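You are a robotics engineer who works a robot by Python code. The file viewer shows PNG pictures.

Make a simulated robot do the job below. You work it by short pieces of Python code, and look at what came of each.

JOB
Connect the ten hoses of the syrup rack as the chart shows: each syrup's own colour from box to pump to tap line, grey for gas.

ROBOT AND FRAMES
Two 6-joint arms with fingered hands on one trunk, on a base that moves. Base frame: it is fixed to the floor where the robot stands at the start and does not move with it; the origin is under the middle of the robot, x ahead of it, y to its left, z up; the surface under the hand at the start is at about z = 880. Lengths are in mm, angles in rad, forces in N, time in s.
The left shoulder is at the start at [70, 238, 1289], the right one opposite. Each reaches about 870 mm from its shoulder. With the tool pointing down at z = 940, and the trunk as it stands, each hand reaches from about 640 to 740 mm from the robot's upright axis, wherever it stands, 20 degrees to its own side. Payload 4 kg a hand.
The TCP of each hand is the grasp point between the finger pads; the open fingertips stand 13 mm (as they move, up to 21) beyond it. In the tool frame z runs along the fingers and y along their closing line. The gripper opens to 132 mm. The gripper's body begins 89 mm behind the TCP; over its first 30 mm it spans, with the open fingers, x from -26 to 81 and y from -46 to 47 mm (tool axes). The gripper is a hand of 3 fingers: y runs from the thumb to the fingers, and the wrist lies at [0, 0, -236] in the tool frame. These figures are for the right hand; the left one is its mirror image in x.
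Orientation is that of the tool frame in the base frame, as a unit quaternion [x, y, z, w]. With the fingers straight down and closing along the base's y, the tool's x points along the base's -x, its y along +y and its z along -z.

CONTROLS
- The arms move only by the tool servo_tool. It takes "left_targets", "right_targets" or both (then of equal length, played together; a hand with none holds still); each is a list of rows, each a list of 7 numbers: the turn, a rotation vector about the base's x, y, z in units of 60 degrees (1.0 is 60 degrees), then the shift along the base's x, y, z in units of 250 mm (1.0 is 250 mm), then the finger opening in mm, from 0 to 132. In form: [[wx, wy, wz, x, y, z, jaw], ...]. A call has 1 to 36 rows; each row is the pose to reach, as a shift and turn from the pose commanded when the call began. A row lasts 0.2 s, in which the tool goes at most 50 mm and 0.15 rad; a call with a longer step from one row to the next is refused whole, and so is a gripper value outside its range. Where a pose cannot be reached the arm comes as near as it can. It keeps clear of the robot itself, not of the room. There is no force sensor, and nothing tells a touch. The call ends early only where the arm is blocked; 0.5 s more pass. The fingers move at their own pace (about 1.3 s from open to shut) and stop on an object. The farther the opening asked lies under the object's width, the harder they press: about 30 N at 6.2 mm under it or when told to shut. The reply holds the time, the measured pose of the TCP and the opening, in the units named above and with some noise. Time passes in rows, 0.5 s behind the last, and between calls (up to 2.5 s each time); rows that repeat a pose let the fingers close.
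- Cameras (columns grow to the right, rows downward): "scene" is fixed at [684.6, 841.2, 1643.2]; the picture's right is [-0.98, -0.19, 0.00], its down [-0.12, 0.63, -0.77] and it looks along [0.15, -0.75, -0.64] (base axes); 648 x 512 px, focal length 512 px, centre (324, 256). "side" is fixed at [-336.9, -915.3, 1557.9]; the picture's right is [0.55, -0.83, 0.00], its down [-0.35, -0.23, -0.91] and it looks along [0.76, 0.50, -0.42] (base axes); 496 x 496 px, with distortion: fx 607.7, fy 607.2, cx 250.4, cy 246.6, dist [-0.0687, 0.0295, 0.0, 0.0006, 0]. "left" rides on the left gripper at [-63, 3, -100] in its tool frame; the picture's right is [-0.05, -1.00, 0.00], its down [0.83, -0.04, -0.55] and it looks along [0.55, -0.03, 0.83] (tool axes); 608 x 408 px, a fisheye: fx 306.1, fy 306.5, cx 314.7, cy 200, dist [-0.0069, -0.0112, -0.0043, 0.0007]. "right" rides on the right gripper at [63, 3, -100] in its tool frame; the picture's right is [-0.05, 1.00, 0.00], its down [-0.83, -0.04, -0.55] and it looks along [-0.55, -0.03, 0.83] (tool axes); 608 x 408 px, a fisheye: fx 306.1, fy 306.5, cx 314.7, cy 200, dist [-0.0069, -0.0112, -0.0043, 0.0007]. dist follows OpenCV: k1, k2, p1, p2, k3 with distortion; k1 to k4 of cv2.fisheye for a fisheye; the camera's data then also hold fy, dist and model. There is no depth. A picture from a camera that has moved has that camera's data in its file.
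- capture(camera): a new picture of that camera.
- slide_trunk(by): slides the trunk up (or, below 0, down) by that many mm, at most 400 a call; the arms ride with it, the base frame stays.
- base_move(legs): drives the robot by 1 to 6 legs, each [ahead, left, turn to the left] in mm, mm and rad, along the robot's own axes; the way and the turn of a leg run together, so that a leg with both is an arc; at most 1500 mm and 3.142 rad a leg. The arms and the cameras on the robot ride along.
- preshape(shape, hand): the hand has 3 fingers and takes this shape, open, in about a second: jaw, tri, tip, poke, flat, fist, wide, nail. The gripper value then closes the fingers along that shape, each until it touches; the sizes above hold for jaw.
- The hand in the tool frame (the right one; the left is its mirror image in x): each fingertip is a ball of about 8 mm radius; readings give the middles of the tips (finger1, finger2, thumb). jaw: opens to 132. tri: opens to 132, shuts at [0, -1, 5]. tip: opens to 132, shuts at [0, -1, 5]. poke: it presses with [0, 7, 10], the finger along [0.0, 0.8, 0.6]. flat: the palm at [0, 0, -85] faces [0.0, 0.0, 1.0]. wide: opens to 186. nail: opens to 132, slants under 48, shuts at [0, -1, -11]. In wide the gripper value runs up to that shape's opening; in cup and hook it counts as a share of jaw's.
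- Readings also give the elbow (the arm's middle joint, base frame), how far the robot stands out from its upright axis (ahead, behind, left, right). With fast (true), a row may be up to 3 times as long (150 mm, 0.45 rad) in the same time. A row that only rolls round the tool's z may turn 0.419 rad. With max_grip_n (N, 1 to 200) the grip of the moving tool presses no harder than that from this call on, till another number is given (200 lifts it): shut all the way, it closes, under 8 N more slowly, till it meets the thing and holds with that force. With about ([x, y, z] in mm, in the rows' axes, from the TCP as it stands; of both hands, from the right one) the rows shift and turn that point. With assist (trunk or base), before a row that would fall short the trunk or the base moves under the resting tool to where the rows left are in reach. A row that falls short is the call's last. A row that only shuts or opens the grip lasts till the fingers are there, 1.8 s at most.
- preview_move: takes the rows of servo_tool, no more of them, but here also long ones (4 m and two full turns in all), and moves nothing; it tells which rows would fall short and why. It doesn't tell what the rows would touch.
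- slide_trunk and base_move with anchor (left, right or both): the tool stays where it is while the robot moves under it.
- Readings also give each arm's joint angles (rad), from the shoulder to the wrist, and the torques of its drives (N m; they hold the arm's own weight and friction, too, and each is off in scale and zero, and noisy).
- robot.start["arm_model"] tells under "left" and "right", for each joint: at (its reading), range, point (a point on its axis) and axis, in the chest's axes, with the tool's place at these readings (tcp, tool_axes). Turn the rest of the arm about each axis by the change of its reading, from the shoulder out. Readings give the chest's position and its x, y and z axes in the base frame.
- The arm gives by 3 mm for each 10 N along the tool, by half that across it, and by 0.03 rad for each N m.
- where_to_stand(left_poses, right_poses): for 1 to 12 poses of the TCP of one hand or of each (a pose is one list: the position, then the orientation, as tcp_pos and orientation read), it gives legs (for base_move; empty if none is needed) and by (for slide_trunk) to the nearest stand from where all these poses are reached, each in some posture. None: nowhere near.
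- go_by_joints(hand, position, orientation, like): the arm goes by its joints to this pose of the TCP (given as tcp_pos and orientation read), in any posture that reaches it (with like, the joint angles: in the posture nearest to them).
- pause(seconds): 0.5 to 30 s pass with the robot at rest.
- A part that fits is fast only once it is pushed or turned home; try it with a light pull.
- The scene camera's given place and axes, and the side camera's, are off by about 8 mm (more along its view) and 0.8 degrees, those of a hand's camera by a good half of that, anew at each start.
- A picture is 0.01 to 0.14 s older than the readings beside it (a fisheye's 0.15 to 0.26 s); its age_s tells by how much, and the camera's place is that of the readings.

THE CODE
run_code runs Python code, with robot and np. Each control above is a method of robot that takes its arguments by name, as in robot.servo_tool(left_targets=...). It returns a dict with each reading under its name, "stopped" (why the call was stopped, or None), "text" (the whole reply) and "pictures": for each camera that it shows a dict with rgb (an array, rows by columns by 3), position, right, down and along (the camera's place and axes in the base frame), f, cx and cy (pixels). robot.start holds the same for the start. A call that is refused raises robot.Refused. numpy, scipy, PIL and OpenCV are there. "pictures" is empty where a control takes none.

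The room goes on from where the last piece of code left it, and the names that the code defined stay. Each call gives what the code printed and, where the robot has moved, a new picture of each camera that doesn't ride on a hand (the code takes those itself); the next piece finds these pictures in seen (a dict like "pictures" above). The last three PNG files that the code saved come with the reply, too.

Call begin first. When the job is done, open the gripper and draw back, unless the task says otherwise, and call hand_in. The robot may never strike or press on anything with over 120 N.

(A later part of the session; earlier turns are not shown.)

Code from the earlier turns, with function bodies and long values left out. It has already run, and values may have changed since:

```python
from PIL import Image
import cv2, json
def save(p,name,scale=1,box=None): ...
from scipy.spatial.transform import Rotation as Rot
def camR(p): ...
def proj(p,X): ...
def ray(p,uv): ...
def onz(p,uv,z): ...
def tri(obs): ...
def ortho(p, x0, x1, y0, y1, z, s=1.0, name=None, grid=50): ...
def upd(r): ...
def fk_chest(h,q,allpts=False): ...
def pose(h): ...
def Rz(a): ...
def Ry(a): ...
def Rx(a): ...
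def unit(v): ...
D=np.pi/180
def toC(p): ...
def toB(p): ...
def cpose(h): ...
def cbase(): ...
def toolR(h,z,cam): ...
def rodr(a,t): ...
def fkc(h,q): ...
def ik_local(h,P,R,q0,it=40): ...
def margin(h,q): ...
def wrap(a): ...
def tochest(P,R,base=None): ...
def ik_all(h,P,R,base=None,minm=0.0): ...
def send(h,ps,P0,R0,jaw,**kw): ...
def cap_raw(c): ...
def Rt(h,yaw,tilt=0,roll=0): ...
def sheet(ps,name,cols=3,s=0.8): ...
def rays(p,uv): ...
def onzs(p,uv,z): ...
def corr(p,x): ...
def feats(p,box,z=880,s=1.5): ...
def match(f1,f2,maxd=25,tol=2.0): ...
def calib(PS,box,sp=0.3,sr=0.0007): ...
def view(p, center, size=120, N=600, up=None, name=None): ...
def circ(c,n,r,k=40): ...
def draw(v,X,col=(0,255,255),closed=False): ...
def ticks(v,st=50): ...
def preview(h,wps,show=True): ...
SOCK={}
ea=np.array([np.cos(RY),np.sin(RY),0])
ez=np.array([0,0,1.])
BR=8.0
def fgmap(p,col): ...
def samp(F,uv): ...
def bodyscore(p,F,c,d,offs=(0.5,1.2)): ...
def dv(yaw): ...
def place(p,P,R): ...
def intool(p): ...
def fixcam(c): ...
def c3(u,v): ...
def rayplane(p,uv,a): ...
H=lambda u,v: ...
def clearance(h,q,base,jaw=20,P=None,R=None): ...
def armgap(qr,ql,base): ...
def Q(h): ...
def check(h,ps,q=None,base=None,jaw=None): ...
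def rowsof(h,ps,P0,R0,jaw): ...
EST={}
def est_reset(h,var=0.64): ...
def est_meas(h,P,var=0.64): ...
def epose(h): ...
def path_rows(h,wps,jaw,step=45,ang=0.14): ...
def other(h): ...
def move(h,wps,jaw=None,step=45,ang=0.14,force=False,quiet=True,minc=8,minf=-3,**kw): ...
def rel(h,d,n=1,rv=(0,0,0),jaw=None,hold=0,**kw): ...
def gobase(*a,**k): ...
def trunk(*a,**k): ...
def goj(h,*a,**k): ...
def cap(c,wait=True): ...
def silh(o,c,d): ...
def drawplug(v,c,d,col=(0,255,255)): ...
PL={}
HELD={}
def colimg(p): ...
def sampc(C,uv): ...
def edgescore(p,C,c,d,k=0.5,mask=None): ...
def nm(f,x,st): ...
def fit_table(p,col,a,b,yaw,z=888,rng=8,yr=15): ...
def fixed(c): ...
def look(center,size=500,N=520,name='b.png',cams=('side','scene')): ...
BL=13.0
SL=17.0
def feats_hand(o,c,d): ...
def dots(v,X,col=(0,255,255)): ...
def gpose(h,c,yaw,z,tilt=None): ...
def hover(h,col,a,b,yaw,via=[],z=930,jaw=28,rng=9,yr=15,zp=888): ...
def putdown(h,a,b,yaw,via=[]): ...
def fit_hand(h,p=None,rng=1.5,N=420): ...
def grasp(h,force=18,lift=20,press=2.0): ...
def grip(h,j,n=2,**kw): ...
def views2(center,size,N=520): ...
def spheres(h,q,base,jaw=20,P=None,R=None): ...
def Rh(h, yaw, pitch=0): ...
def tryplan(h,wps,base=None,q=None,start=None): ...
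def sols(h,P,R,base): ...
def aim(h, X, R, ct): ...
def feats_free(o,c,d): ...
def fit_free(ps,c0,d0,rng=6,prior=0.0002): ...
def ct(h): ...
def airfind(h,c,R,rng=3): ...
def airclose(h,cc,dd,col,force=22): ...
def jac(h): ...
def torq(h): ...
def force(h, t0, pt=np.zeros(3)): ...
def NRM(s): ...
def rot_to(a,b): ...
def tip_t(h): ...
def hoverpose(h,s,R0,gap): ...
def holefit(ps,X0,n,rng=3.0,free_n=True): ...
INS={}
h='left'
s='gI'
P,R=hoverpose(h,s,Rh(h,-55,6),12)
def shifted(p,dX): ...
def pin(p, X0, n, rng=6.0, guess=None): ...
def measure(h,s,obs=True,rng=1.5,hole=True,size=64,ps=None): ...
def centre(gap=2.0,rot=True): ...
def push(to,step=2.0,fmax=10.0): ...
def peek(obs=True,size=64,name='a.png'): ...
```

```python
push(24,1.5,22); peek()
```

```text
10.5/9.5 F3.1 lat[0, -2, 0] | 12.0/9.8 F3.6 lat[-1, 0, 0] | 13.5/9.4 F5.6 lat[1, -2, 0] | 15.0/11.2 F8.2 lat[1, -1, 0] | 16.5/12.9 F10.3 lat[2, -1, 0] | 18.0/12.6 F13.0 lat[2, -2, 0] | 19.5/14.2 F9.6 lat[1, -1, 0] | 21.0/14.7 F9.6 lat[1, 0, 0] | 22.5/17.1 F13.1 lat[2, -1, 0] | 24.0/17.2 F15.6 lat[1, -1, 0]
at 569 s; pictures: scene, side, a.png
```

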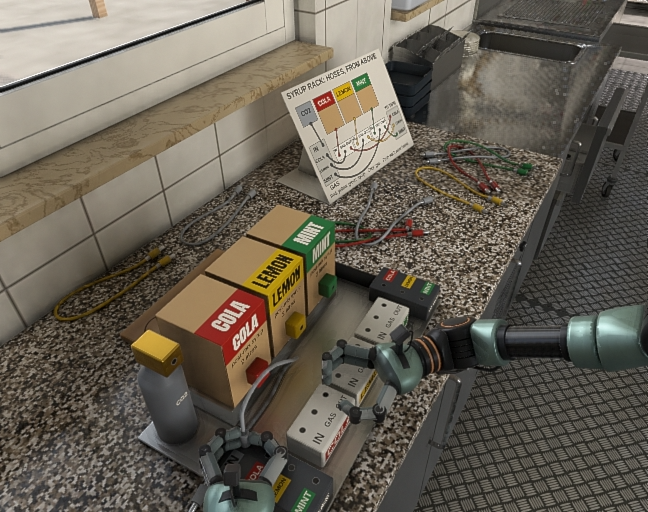

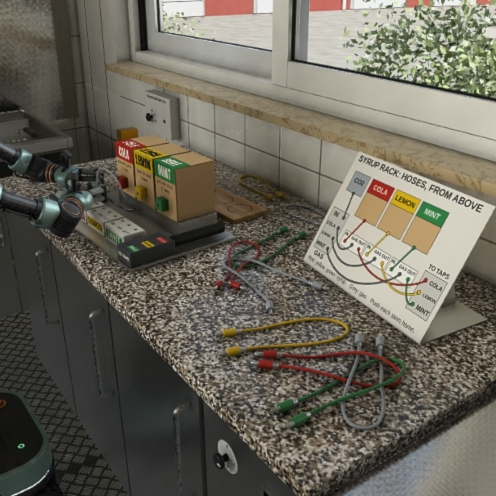

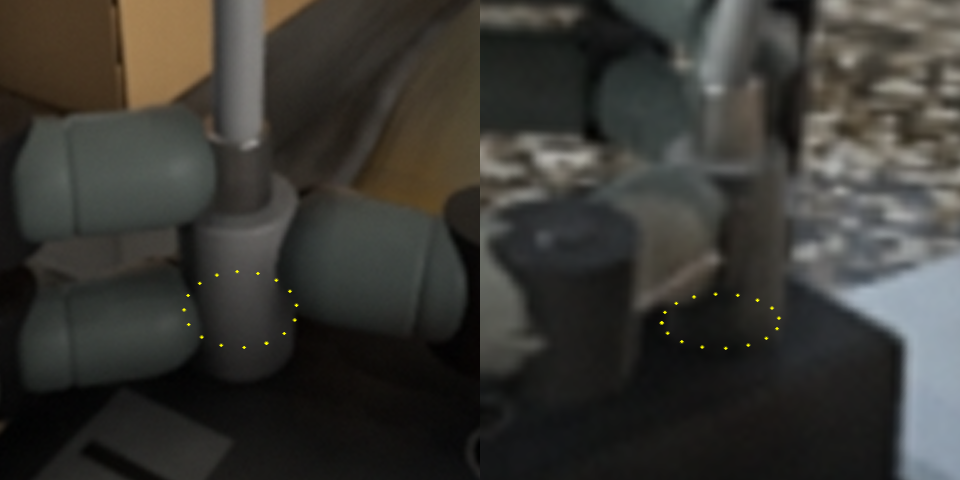

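```python
def pulltest(fpull=4.0,maxback=12):
    h,s=INS['h'],INS['s']; n=NRM(s); out=[]; d0=INS['depth']; zero=None
    while d0-INS['depth']<maxback:
        F=-force(h,INS['t0'],tip_t(h))@n; st=2.0 if F>5 else 1.0
        rel(h,n*st); INS['depth']-=st; F=-force(h,INS['t0'],tip_t(h))@n; md=INS['d0']-(cpose(h)[0]-INS['m0'])@n
        out.append('%.1f/%.1f F%.1f'%(INS['depth'],md,F))
        if F<-fpull: break
    print('pull',' | '.join(out)); return F
def peek(obs=True,size=64,name='a.png',N=420,ret=False):
    h,s=INS['h'],INS['s']; n=NRM(s); p=cap(h); ps=[place(p,p['meas'],p['tcp'][1])]+([cap(other(h))] if obs else []); vs=[]
    for p,x in zip(ps,INS['sh']):
        p=shifted(p,x); v=view(p,SOCK[s]+14*n,size,N,up=ez); dots(v,feats_free(p['position'],SOCK[s]+BL*n,-n)[0][np.r_[0:7,11:18,22:44]],(255,255,0)); vs.append(v)
    if ret: return vs
    sheet(vs,name,2,1)
pulltest(); v1=peek(ret=True)
rel(h,[0,0,-1.5]); grip(h,0,max_grip_n=4); grip(h,24,3); v2=peek(ret=True); sheet(v1+v2,'a.png',4,0.85)
```

```text
pull 22.0/17.2 F12.6 | 20.0/17.1 F7.8 | 18.0/17.0 F4.5 | 17.0/16.9 F2.3 | 16.0/17.1 F-1.6 | 15.0/16.9 F-4.8
at 576 s; pictures: scene, side, a.png
```

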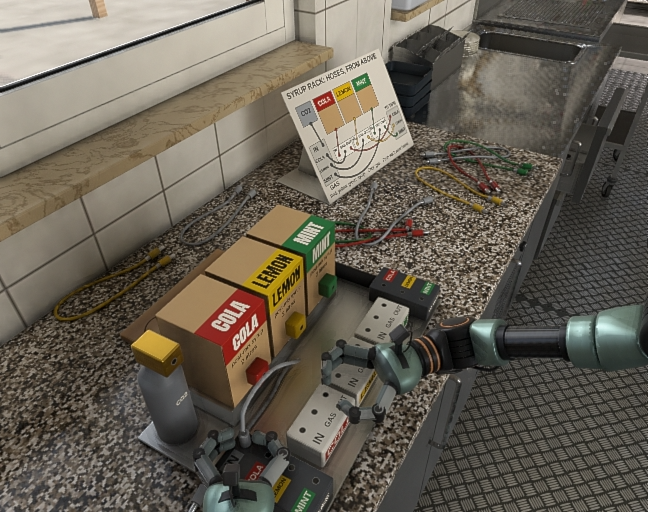

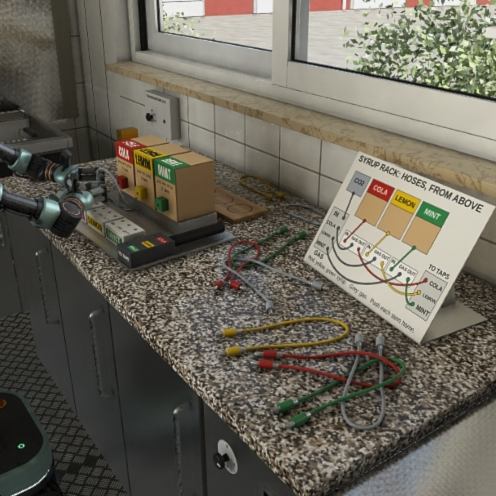

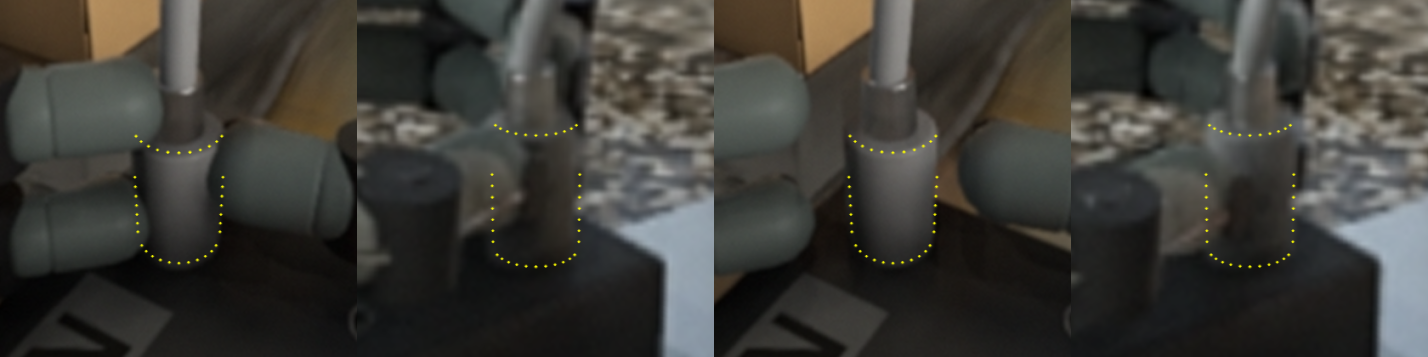

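```python
DONE=['gI']
def retreat(h,back=55,up=80):
    est_reset(h); P,R=epose(h); rel(h,ez*2-R[:,2]*6); est_reset(h); P,R=epose(h)
    move(h,[(P-back*R[:,2],None),(P-(back+20)*R[:,2]+ez*up,None)],step=20,minf=-8,minc=0)
retreat('left')
move('right',[([540,520,1050],Rh('right',40,35))])
move('left',[([600,840,1090],Rh('left',-50,25))],jaw=44)
p=cap('left'); save(p,'a.png',1.4); V=views2([680,760,950],450); sheet(V,'b.png',2,1)
```

```text
at 582 s; pictures: scene, side, a.png, b.png
```

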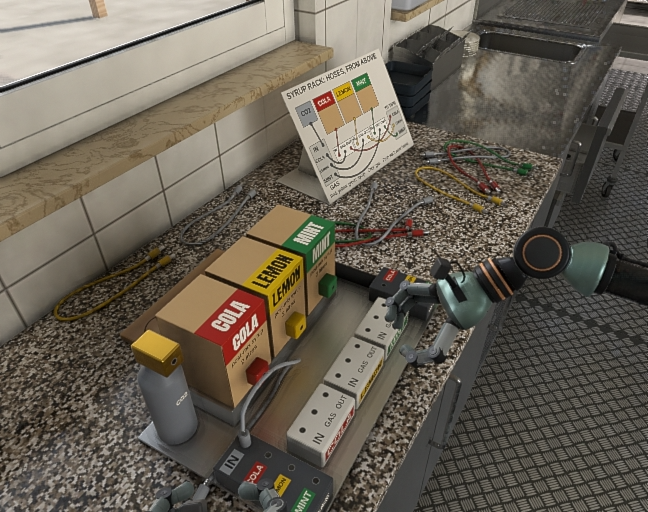

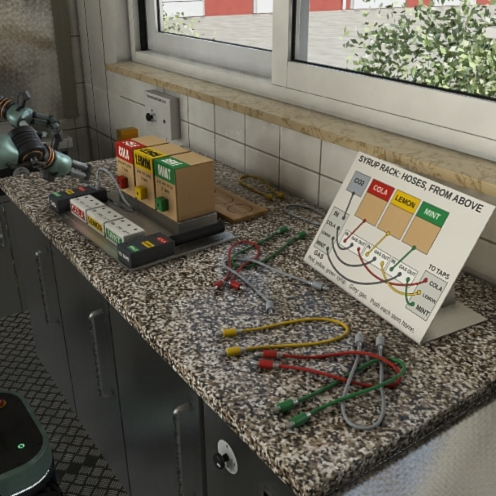

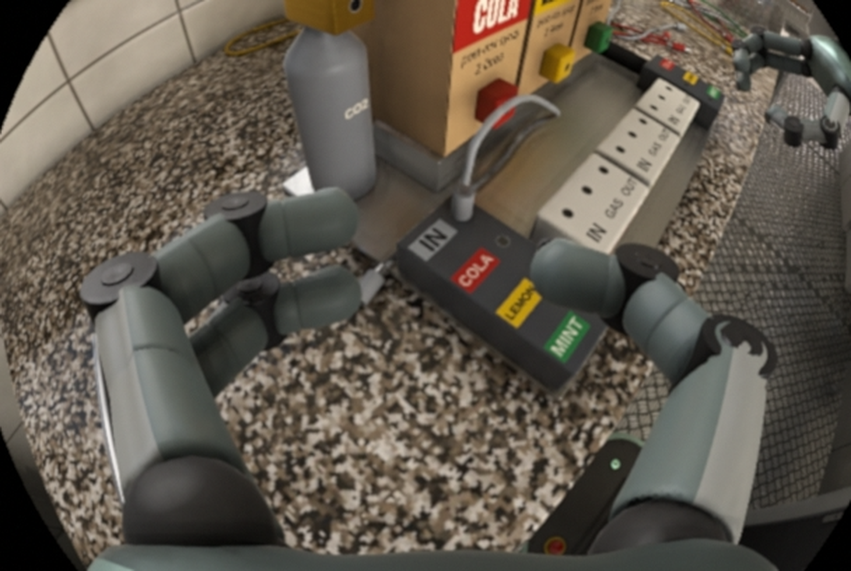

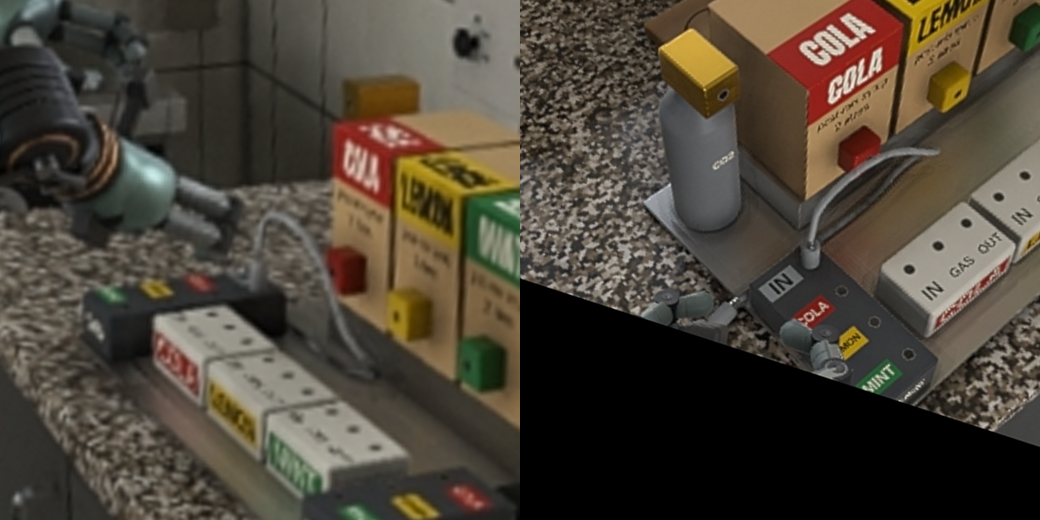

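```python
h='left'
move(h,[([600,880,1060],Rt(h,180,-25)),([620,900,1000],Rt(h,120,0)),([640,900,890],Rt(h,90,0))],jaw=28,quiet=False)
upd(robot.pause(seconds=0.5)); t0=torq(h); out=[]
for i in range(12):
    rel(h,[0,0,-1.5]); F=force(h,t0); out.append((round(EST[h][0][2],1),round(cpose(h)[0][2],1),round(-F[2],1),round((torq(h)-t0)[2],1)))
    if EST[h][0][2]<cpose(h)[0][2]-2.5: break
print(out); rel(h,[0,0,40],2); est_reset(h)
move(h,[([680,830,975],Rt(h,100,0))])
p=cap(h); ortho(p,620,780,700,880,886,4,'a.png',20)
```

```text
left at [641.3 899.1 892.1] err [ 1.3 -0.9  2.1] 0.007 gap 28.2 q [0.33, 0.01, 0.0, 1.12, 0.0, -1.45, -0.0] [(67.3, 'gas', 'cam'), (12.8, 'counter', 'finger')]
[(np.float64(890.0), np.float64(890.4), np.float64(1.3), np.float64(-0.2)), (np.float64(888.5), np.float64(886.1), np.float64(0.2), np.float64(-0.2)), (np.float64(887.0), np.float64(885.6), np.float64(0.2), np.float64(-0.2)), (np.float64(885.5), np.float64(884.5), np.float64(0.9), np.float64(-0.5)), (np.float64(884.0), np.float64(882.9), np.float64(1.7), np.float64(-0.5)), (np.float64(882.5), np.float64(881.7), np.float64(0.1), np.float64(-0.2)), (np.float64(881.0), np.float64(879.3), np.float64(1.1), np.float64(-0.4)), (np.float64(879.5), np.float64(880.2), np.float64(1.5), np.float64(-0.3)), (np.float64(878.0), np.float64(877.9), np.float64(0.3), np.float64(-0.2)), (np.float64(876.5), np.float64(876.5), np.float64(3.2), np.float64(-1.1)), (np.float64(875.0), np.float64(876.4), np.float64(5.1), np.float64(-1.7)), (np.float64(873.5), np.float64(876.7), np.float64(8.5), np.float64(-2.1))]
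at 596 s; pictures: scene, side, a.png
```

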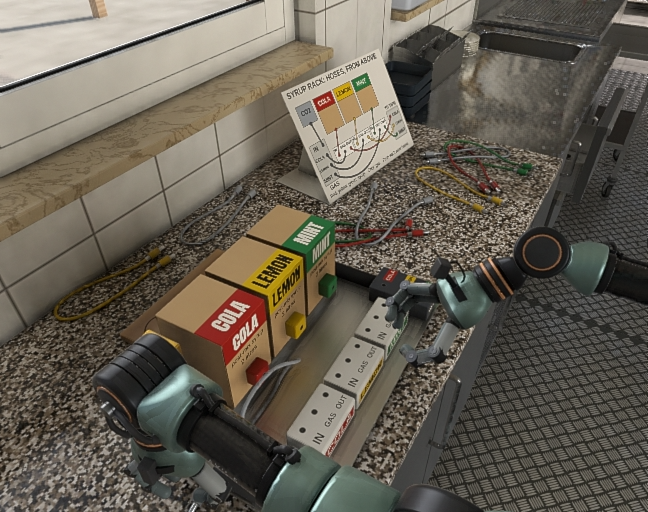

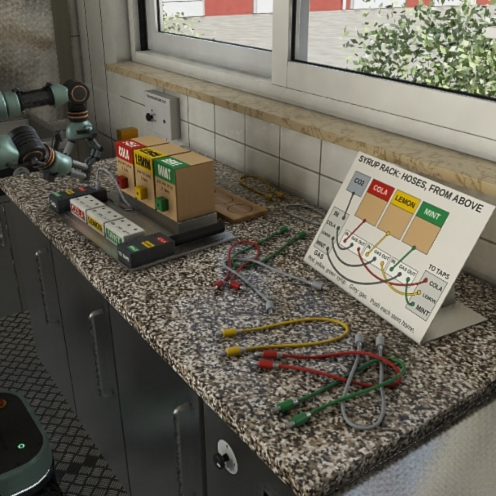

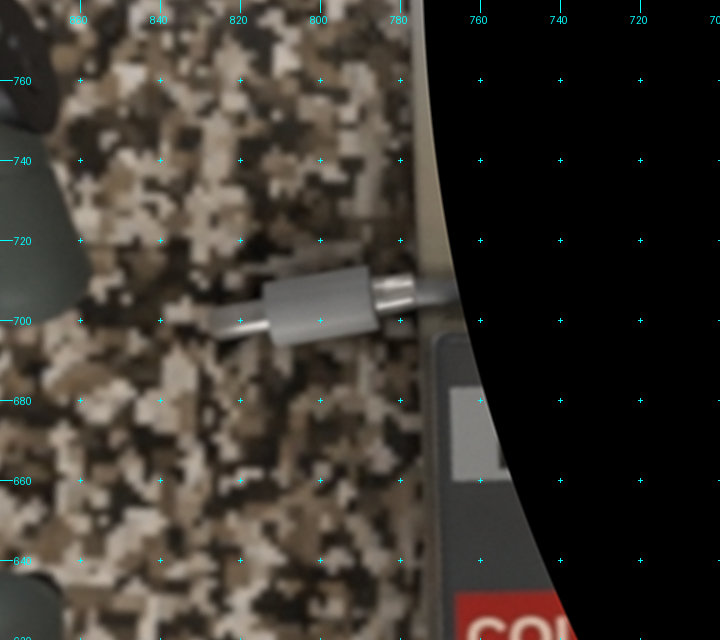

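```python
ZP={'right':888.0,'left':886.3}; ZG={'right':880.3,'left':879.8}; OFF=6.0; TILT=3.0
def gpose(h,c,yaw,z,tilt=None,off=None):
    R=Rt(h,yaw,TILT if tilt is None else tilt); G=c-(OFF if off is None else off)*dv(yaw)+7.5*R[:,2]; G[2]=z; return G,R
def hover(h,col,a,b,yaw,via=[],z=930,jaw=28,rng=9,yr=15,dz=0,**kw):
    G,R=gpose(h,np.array([a,b,888.]),yaw,z+dz); move(h,via+[(G,R)],jaw=jaw,**kw)
    p=cap(h); c,yaw,v=fit_table(p,col,a,b,yaw,z=ZP[h]+dz,rng=rng,yr=yr); PL[h]=(c,yaw,col); return v
def grasp(h,force=22,lift=20,dz=0,off=None,tilt=None,**kw):
    c,yaw,col=PL[h]; vs=[]
    G,R=gpose(h,c,yaw,900+dz,tilt,off); move(h,[(G,R)],step=20,**kw)
    p=cap(h); c,yaw,v=fit_table(p,col,c[0],c[1],yaw,z=c[2],rng=3,yr=0); vs.append(v)
    G,R=gpose(h,c,yaw,ZG[h]+dz,tilt,off); move(h,[(G,R)],step=7,**kw)
    p=cap(h); c,yaw,v=fit_table(p,col,c[0],c[1],yaw,z=c[2],rng=0,yr=0); vs.append(v)
    G,_=gpose(h,c,yaw,ZG[h]+dz,tilt,off); P,R=p['tcp']; dP=G-P
    if np.linalg.norm(dP)>0.7 and np.linalg.norm(dP)<4: rel(h,dP); P=P+dP
    cw=c.copy(); HELD[h]=(R.T@(cw-P),R.T@dv(yaw),col); print('corr',dP,'c_t',HELD[h][0])
    grip(h,0,max_grip_n=5); grip(h,0,max_grip_n=force)
    rel(h,[0,0,lift],3)
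    v=fit_hand(h,rng=2)
    return np.hstack([np.vstack([cv2.resize(x['rgb'],(210,210),interpolation=cv2.INTER_AREA) for x in vs]),v['rgb']])
gobase(150,580,0,anchor='left')
hover(h,'e',703.5,800,98,z=945,rng=3,yr=0,minf=-12)
Image.fromarray(grasp(h,off=4.5,tilt=2,minf=-12,minc=-5)).save('a.png')
```

```text
base [151.3 579.4] 0.003 1491
plug [703.1 800.4 886.3] yaw 100.2 score 0.49
plug [703.2 805.2 886.3] yaw 99.7 score 0.43
plug [702.8 807.5 886.3] yaw 97.3 score 0.49
corr [-0.6  2.2  0.1] c_t [ 4.5  0.2 -6.4]
left held c [ 6.3 -0.3 -6.9] yaw 5.3 pitch -3.4 shift [ 1.8  0.9 -2.8  5.3] score 0.22 y [11.6, 9.9, -15.2]
at 608 s; pictures: scene, side, a.png
```

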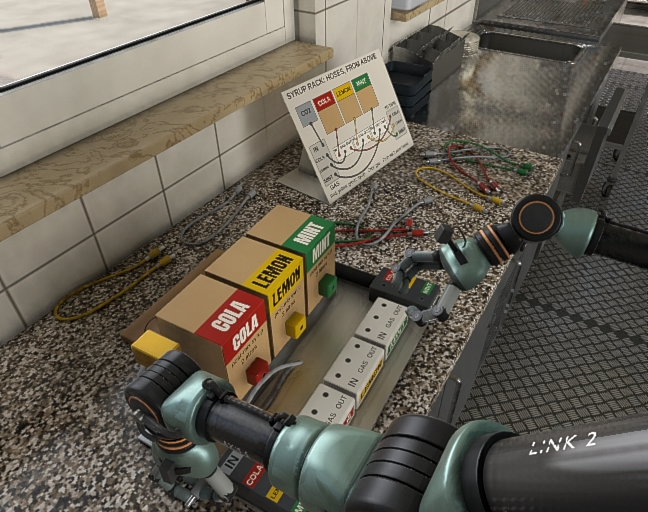

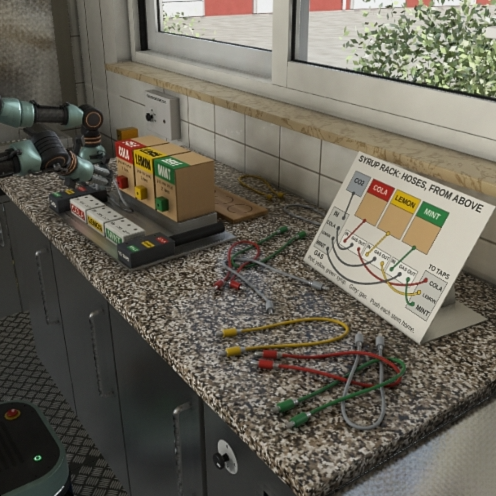

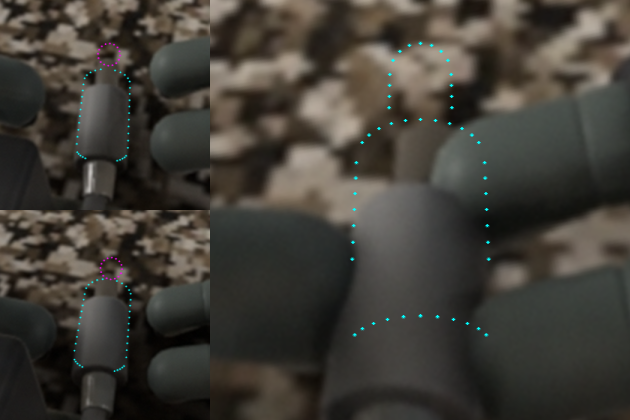

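```python
def fit_table(p,col,a,b,yaw,z=888,rng=8,yr=15):
    F=fgmap(p,col); C=colimg(p); o=np.asarray(p['position'],float); pw=0.004 if rng<=3 else 0.0003
    def f(x,k=0.5):
        c=np.array([x[0],x[1],z]); d=dv(x[2]); X,Nn,W=feats_free(o,c,d); e=np.linalg.norm(sampc(C,proj(p,X+k*Nn))-sampc(C,proj(p,X-k*Nn)),axis=1)
        # the body's inside is smooth along its axis
        w=unit(o-c); e1=unit(w-d*(w@d)); e2=np.cross(d,e1); ss=np.linspace(-BL+2,BL-2,12); sm=0
        for an in(-0.8,0,0.8):
            v=sampc(C,proj(p,c+np.outer(ss,d)+BR*(np.cos(an)*e1+np.sin(an)*e2))); g=np.linalg.norm(np.diff(v,axis=0),axis=1); sm+=(g/(g+12)).mean()/3
        return -(W*e/(e+25)).sum()/W.sum()+0.5*sm-(0.4 if col!='e' else 0.1)*bodyscore(p,F,c,d,(k,2.4*k))+pw*((x[0]-a)**2+(x[1]-b)**2)
    st=1.5 if rng<=3 else 2.25
    G=[(a+i,b+j,yaw+k) for i in np.arange(-rng,rng+.1,st) for j in np.arange(-rng,rng+.1,st) for k in np.arange(-yr,yr+1,7.5)]
    x,s=max([nm(f,g,[1,1,3]) for g in sorted(G,key=lambda x:f(x,1.0))[:3]],key=lambda r:r[1])
    c=np.array([x[0],x[1],z]); v=view(p,c+2*dv(x[2]),70,350); dots(v,feats_free(o,c,dv(x[2]))[0]); print('plug',c,'yaw',round(x[2],1),'score',round(s,2))
    return c,x[2],v
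G,R=gpose(h,np.array([690,850,888.]),98,900,2,-3.5); move(h,[(G,R)],step=15,minf=-12,minc=-5)
rel(h,[0,0,ZG[h]+0.5-EST[h][0][2]],3); grip(h,0,max_grip_n=4); grip(h,28,3); rel(h,[0,0,25],2)
v=hover(h,'e',690,850,98,z=915,rng=6.75,yr=7.5); sheet([v],'a.png',1,1.2)
```

```text
plug [694.8 856.6 886.3] yaw 89.4 score 0.08
at 615 s; pictures: scene, side, a.png
```

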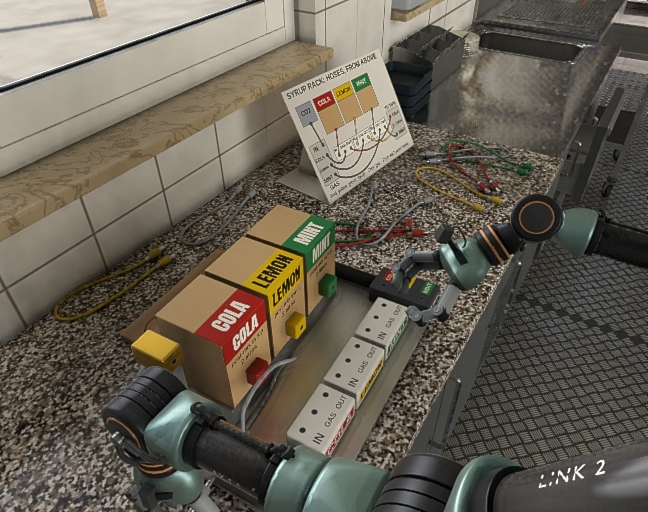

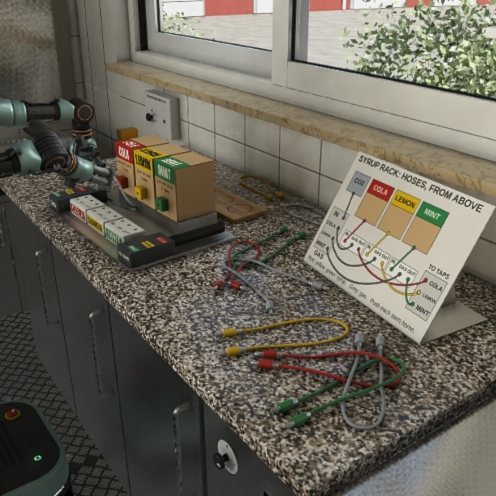

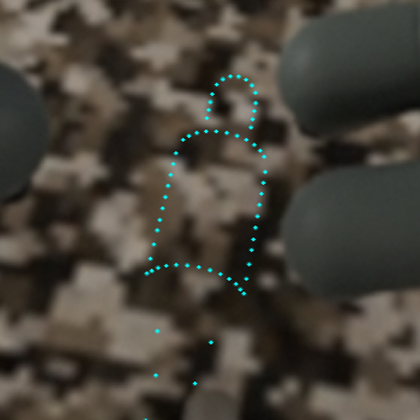

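```python
move(h,[([690,800,950],Rt(h,98,0))],minf=-12)
p=cap(h); ortho(p,630,770,720,880,886,4,'a.png',20)
```

```text
at 616 s; pictures: scene, side, a.png
```

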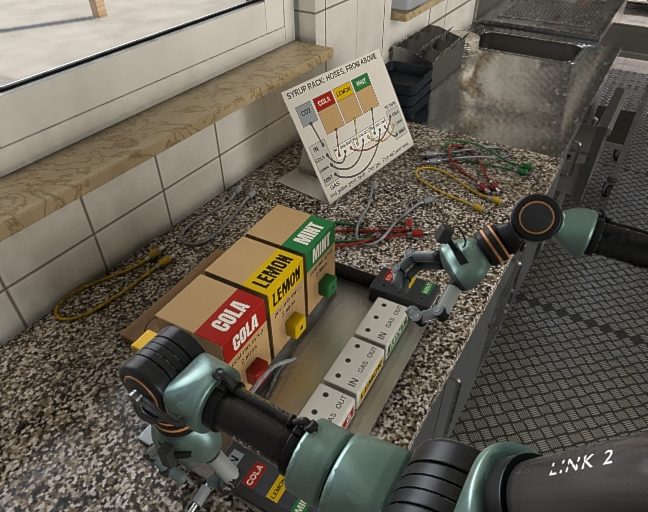

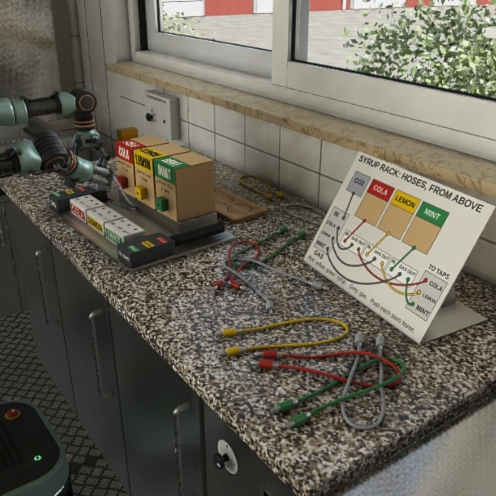

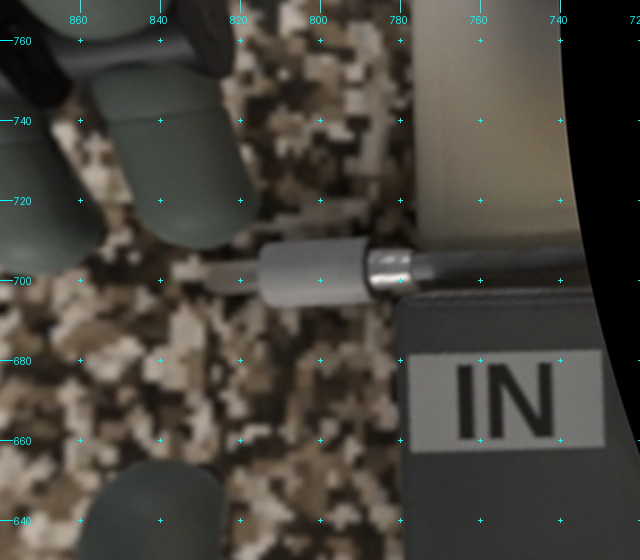

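```python
c,yaw,v=fit_table(p,'e',702,800,94,z=ZP[h],rng=3,yr=0); PL[h]=(c,yaw,'e')
Image.fromarray(grasp(h,off=4.5,tilt=2,minf=-12,minc=-5)).save('a.png')
```

```text
plug [702.2 799.7 886.3] yaw 93.2 score 0.41
plug [701.5 799.7 886.3] yaw 93.0 score 0.34
plug [701.7 800.5 886.3] yaw 92.7 score 0.38
corr [0.3 0.8 0.2] c_t [ 4.5  0.  -6.3]
left held c [ 6.7 -1.7 -6.3] yaw -4.2 pitch 1.4 shift [2.2 1.1 4.7 0.8] score 0.31 y [11.4, 11.5, -14.6]
at 623 s; pictures: scene, side, a.png
```

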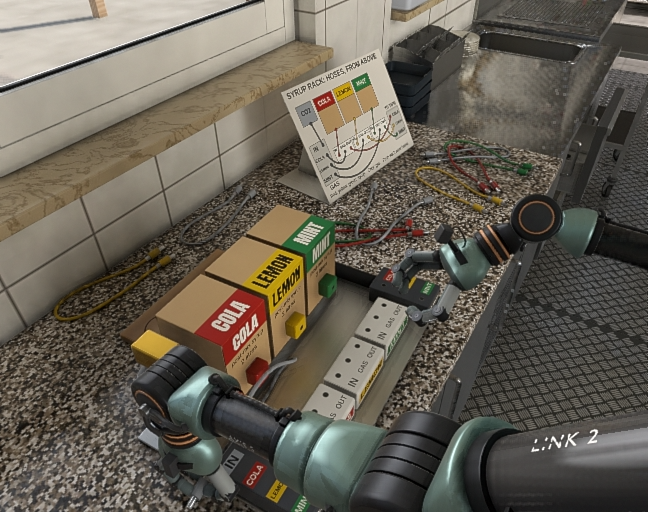

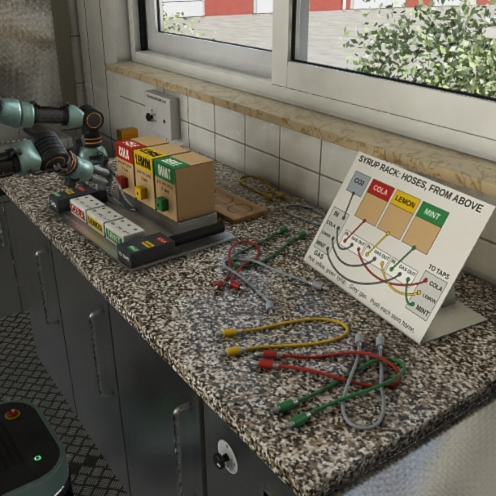

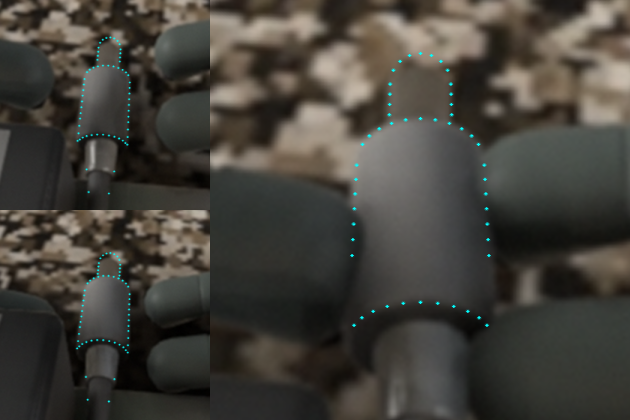

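```python
move(h,[([690,805,1000],None),([670,790,1090],Rt(h,50,2))],step=20,ang=0.1,minf=-12,minc=-5)
gobase(160,500,0,anchor='left')
s='CO2'; P,R=hoverpose(h,s,Rt(h,2,2),25)
move(h,[(P-25*ea,R),(P,R)],step=20,ang=0.1,quiet=False)
move('right',[([580,470,1080],Rh('right',55,10)),([600,560,1075],Rh('right',55,0))],quiet=False); print(armgap(Q('right'),Q('left'),cbase()))
measure(h,s,rng=3,size=90)
```

```text
Traceback (most recent call last):
  File "code76", line 2, in <module>
    move(h,[([690,805,1000],None),([670,790,1090],Rt(h,50,2))],step=20,ang=0.1,minf=-12,minc=-5)
    ~~~~^^^^^^^^^^^^^^^^^^^^^^^^^^^^^^^^^^^^^^^^^^^^^^^^^^^^^^^^^^^^^^^^^^^^^^^^^^^^^^^^^^^^^^^^
  File "code28", line 24, in move
    if mm<0.0: raise Exception(f'path out of reach: margin {mm} at {j}/{len(ps)} q {np.round(q,2).tolist()}')
               ^^^^^^^^^^^^^^^^^^^^^^^^^^^^^^^^^^^^^^^^^^^^^^^^^^^^^^^^^^^^^^^^^^^^^^^^^^^^^^^^^^^^^^^^^^^^^^
Exception: path out of reach: margin -0.013174066668932394 at 0.0987371878681772/14 q [0.39, -0.11, 0.0, 1.65, -0.14, -2.02, -0.72]
at 623 s; pictures: none, as the robot has not moved
```

```python
move(h,[([690,805,1000],None)],step=20,ang=0.1,minf=-12,minc=-5)
gobase(110,500,0,anchor='left')
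s='CO2'; P,R=hoverpose(h,s,Rt(h,2,2),25)
move(h,[([680,790,1080],Rt(h,50,3)),(P-20*ea,R),(P,R)],step=20,ang=0.1,quiet=False)
move('right',[([580,470,1080],Rh('right',55,10)),([600,560,1075],Rh('right',62,0))],quiet=False); print(armgap(Q('right'),Q('left'),cbase()))
measure(h,s,rng=3,size=90)
```

```text
base [110.  501.3] 0.003 1491
left at [ 708.   729.2 1071.6] err [-0.1  0.4 -1.2] 0.005 gap 9.3 q [0.62, -0.02, 0.0, 1.24, -0.01, -1.84, -1.6] [(49.8, 'boxes', 'cam'), (12.3, 'boxes', 'finger')]
Traceback (most recent call last):
  File "code77", line 6, in <module>
    move('right',[([580,470,1080],Rh('right',55,10)),([600,560,1075],Rh('right',62,0))],quiet=False); print(armgap(Q('right'),Q('left'),cbase()))
    ~~~~^^^^^^^^^^^^^^^^^^^^^^^^^^^^^^^^^^^^^^^^^^^^^^^^^^^^^^^^^^^^^^^^^^^^^^^^^^^^^^^^^^^^^^^^^^^^
  File "code28", line 34, in move
    if 'every row is in reach' not in r: raise Exception(r['text'][:420])
                                         ^^^^^^^^^^^^^^^^^^^^^^^^^^^^^^^^
Exception: right hand would fall short: row 7 (row 7: the arm would meet the robot's body; short by 32.0 mm and 0.07 rad; the last pose is in reach with the trunk moved by -700.0 mm; with assist the robot looks for a place from which the rows are in reach)
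right fingertips at the last pose, as now bent (base frame): [[767.0, 290.0, 1088.0], [767.0, 290.0, 1064.0], [725.0, 334.0, 1076.0]]
at 633 s; pictures: scene, side
```

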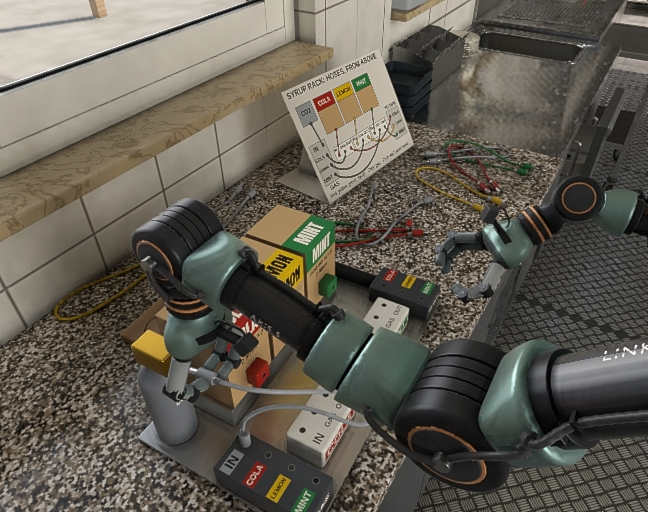

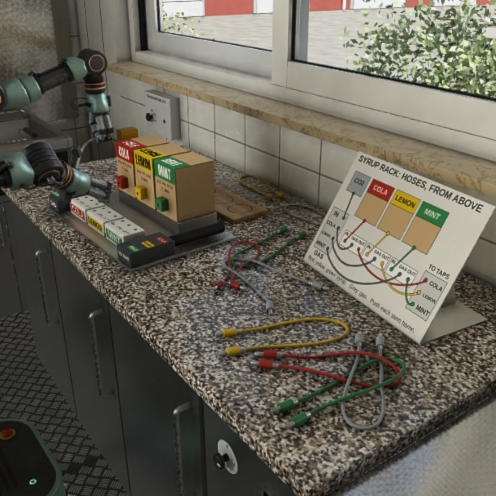

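```python
move('right',[([580,440,1080],Rh('right',55,10)),([630,505,1075],Rh('right',62,0))],quiet=False); print(armgap(Q('right'),Q('left'),cbase()))
measure(h,s,rng=3,size=90)
```

```text
right at [ 629.8  505.  1076.2] err [-0.2 -0.   1.2] 0.003 gap 41.6 q [0.02, -0.08, 0.0, 1.34, 1.61, -1.08, -0.24] [(88.2, 'taps', 'fore'), (58.2, 'boxes', 'finger')]
179.0534510161011
pins [([1.4, -0.3, 1.8], np.float64(0.99)), ([1.3, -1.0, -0.9], np.float64(0.64))]
free plug [ 717.6  731.  1080.1] [0.99, 0.056, -0.133] 0.23
tip-hole [-22.4   0.9  -3.2] axis err deg [-0.6  1.5 -7.6] c_t [ 7.9 -2.3 -6.3] d_t [98.3 -9.6 15.3]
at 636 s; pictures: scene, side, a.png
```

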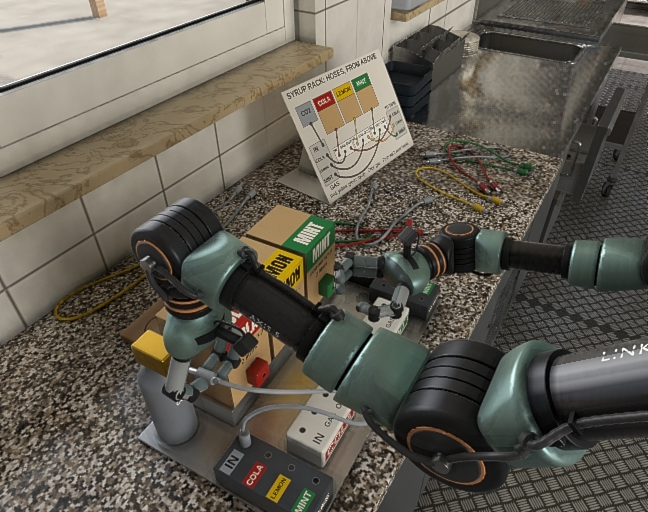

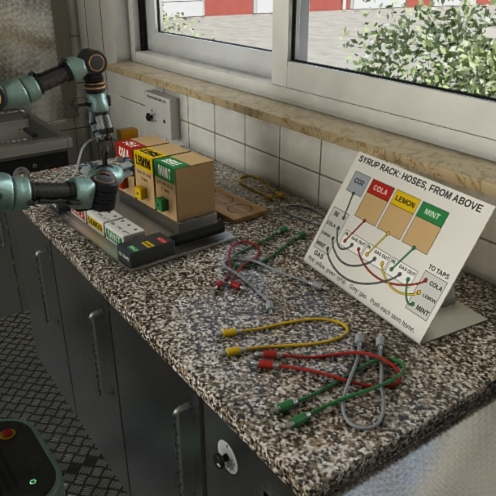

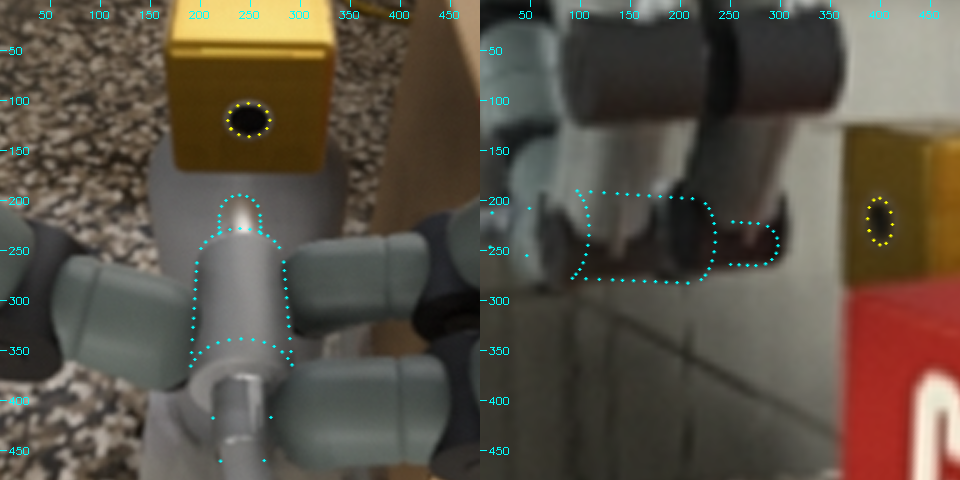

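```python
v=fit_hand('left')
move('right',[([660,520,1115],Rh('right',75,0)),([700,550,1115],Rh('right',85,0))],quiet=False); print(armgap(Q('right'),Q('left'),cbase()))
rel(h,ea*10,2)
measure(h,s,rng=1.5,size=80)
```

```text
left held c [ 6.6 -2.1 -6. ] yaw -5.7 pitch 4.6 shift [-0.   0.3  1.6 -3.2] score 0.21 y [11.4, 10.6, -15.4]
right at [ 699.9  550.9 1115.2] err [-0.1  0.9  0.2] 0.008 gap 41.6 q [0.61, -0.09, 0.0, 0.62, 1.55, -1.42, -0.34] [(13.8, 'boxes', 'fore'), (14.0, 'boxes', 'finger')]
120.87871829811641
pins [([1.7, -1.1, 2.0], np.float64(0.97)), ([1.5, -0.6, -0.4], np.float64(0.59))]
free plug [ 724.8  730.2 1082.4] [0.996, 0.069, -0.061] 0.29
tip-hole [-15.    0.5   1.2] axis err deg [-0.2  2.2 -3.5] c_t [ 4.9 -1.8 -8.4] d_t [ 99.1 -10.9   8.2]
at 640 s; pictures: scene, side, a.png
```

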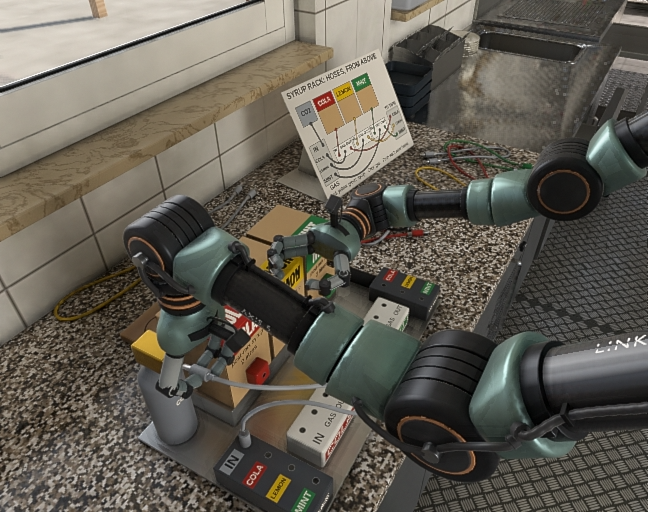

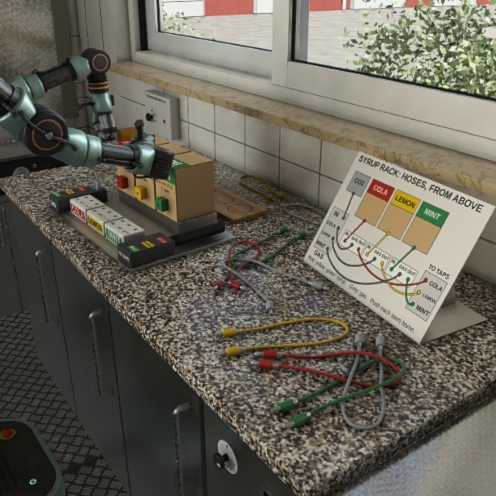

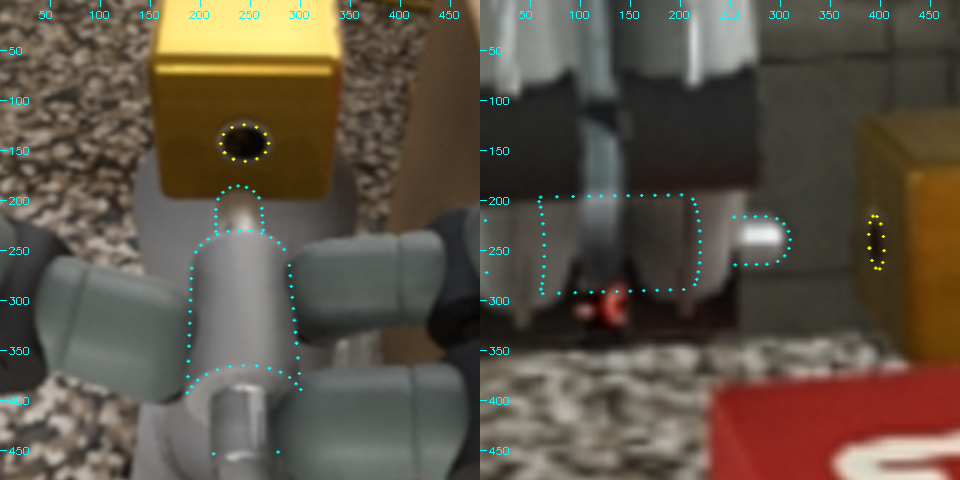

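```python
centre(3.0); F=push(9,1.5,8)
if F<8: push(25,1.5,18)
peek()
```

```text
-1.5/-0.6 F-0.2 lat[0, 0, 0] | 0.0/-0.6 F0.4 lat[0, 0, 0] | 1.5/1.3 F0.9 lat[0, 0, -1] | 3.0/3.6 F0.3 lat[0, 0, 0] | 4.5/4.8 F0.5 lat[0, 0, 0] | 6.0/5.6 F0.5 lat[0, 0, -1] | 7.5/7.6 F1.9 lat[0, -1, 1] | 9.0/7.8 F3.5 lat[0, 0, 0]
10.5/8.2 F4.3 lat[0, 0, 0] | 12.0/10.2 F4.4 lat[0, 0, 0] | 13.5/11.9 F5.5 lat[0, 0, 0] | 15.0/12.0 F5.7 lat[0, 0, 1] | 16.5/12.2 F7.8 lat[0, 0, 1] | 18.0/13.8 F9.1 lat[0, 0, 1] | 19.5/13.8 F10.8 lat[0, 0, 0] | 21.0/15.8 F12.7 lat[0, 0, 0] | 22.5/16.2 F13.7 lat[0, 0, 1] | 24.0/18.7 F11.5 lat[0, 0, 1] | 25.0/19.2 F13.8 lat[0, 0, 1]
at 653 s; pictures: scene, side, a.png
```

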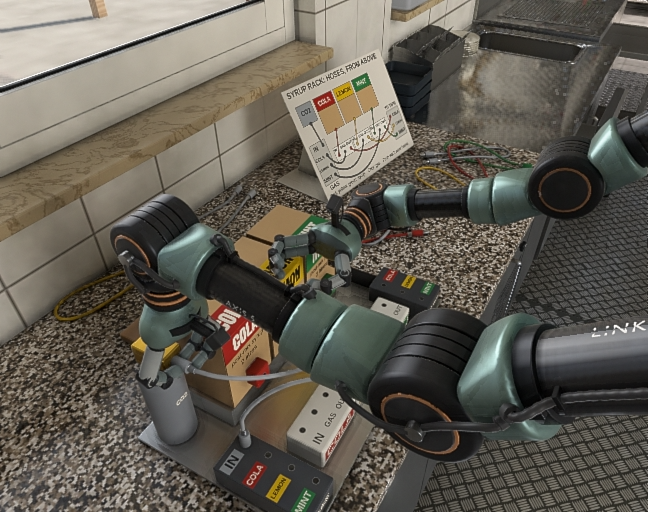

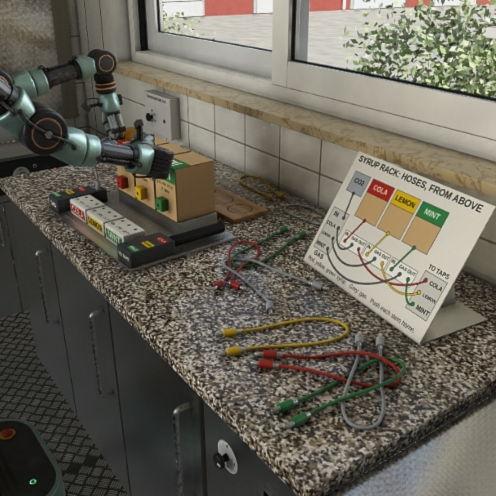

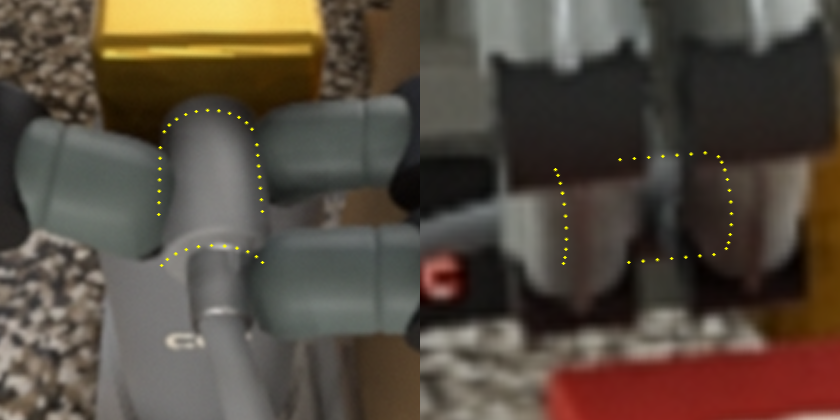

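```python
push(27,1.0,18); pulltest(4,16)
def letgo(h,j=24):
    rel(h,-NRM(INS['s'])*1.5); grip(h,0,max_grip_n=4); grip(h,j,3)
letgo(h); v1=peek(ret=True)
est_reset(h); P,R=epose(h); move(h,[(P-ea*4+ez*2,None),(P-ea*6+ez*50,None)],step=15,minf=-12,minc=-5)
v2=peek(ret=True); sheet(v1+v2,'a.png',4,0.85)
```

```text
26.0/21.2 F15.5 lat[0, 0, 0] | 27.0/21.2 F17.7 lat[0, 0, 0]
pull 25.0/21.2 F14.6 | 23.0/21.1 F11.1 | 21.0/20.9 F6.6 | 19.0/20.7 F1.4 | 18.0/18.3 F-1.3 | 17.0/18.1 F-4.7
at 663 s; pictures: scene, side, a.png
```

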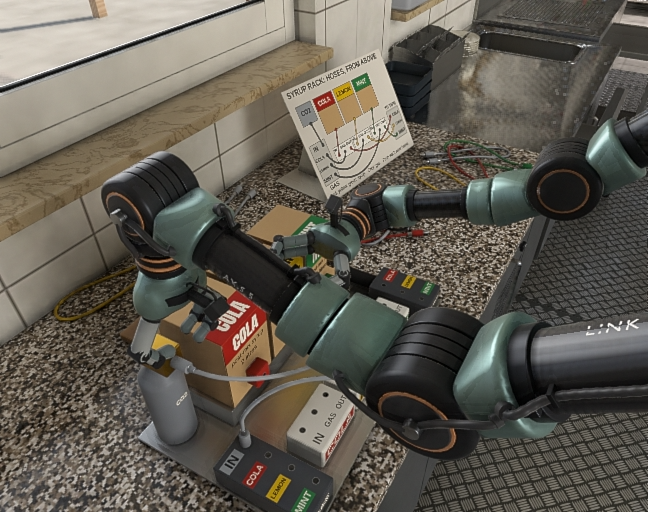

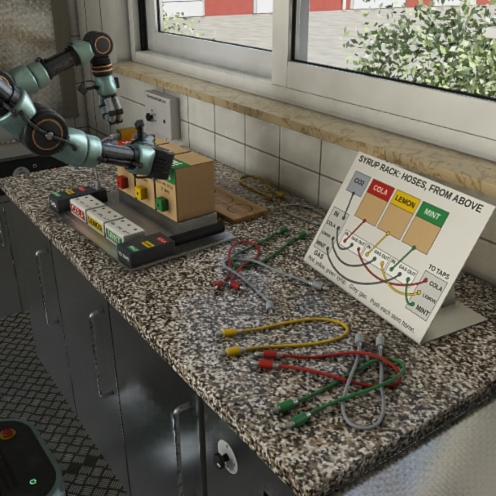

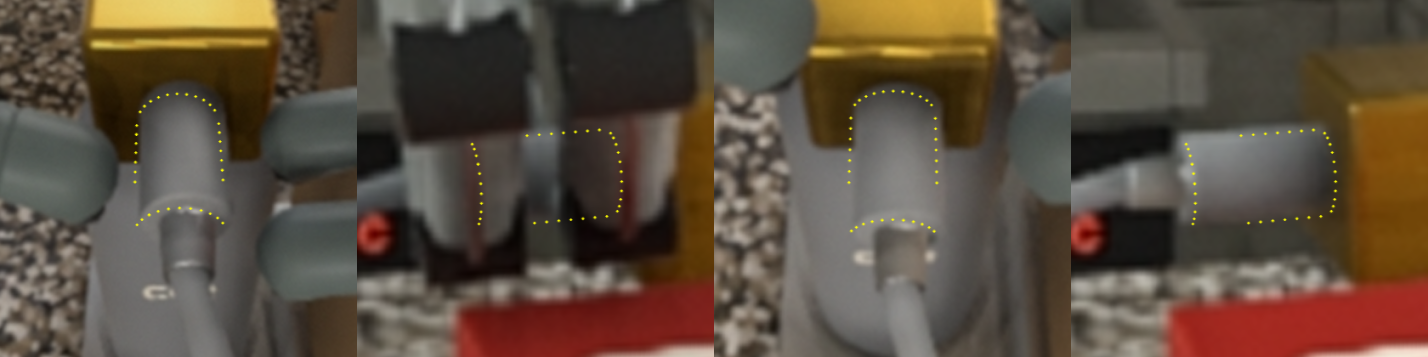

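```python
DONE.append('CO2')
move('right',[([600,440,1120],Rh('right',60,10)),([520,380,1100],Rh('right',40,30))])
move('left',[([700,760,1180],Rt('left',10,15)),([600,860,1200],Rt('left',0,30))])
V=views2([620,680,980],450); sheet(V,'b.png',2,1); save(cap('right'),'a.png',1.3)
```

```text
at 668 s; pictures: scene, side, b.png, a.png
```

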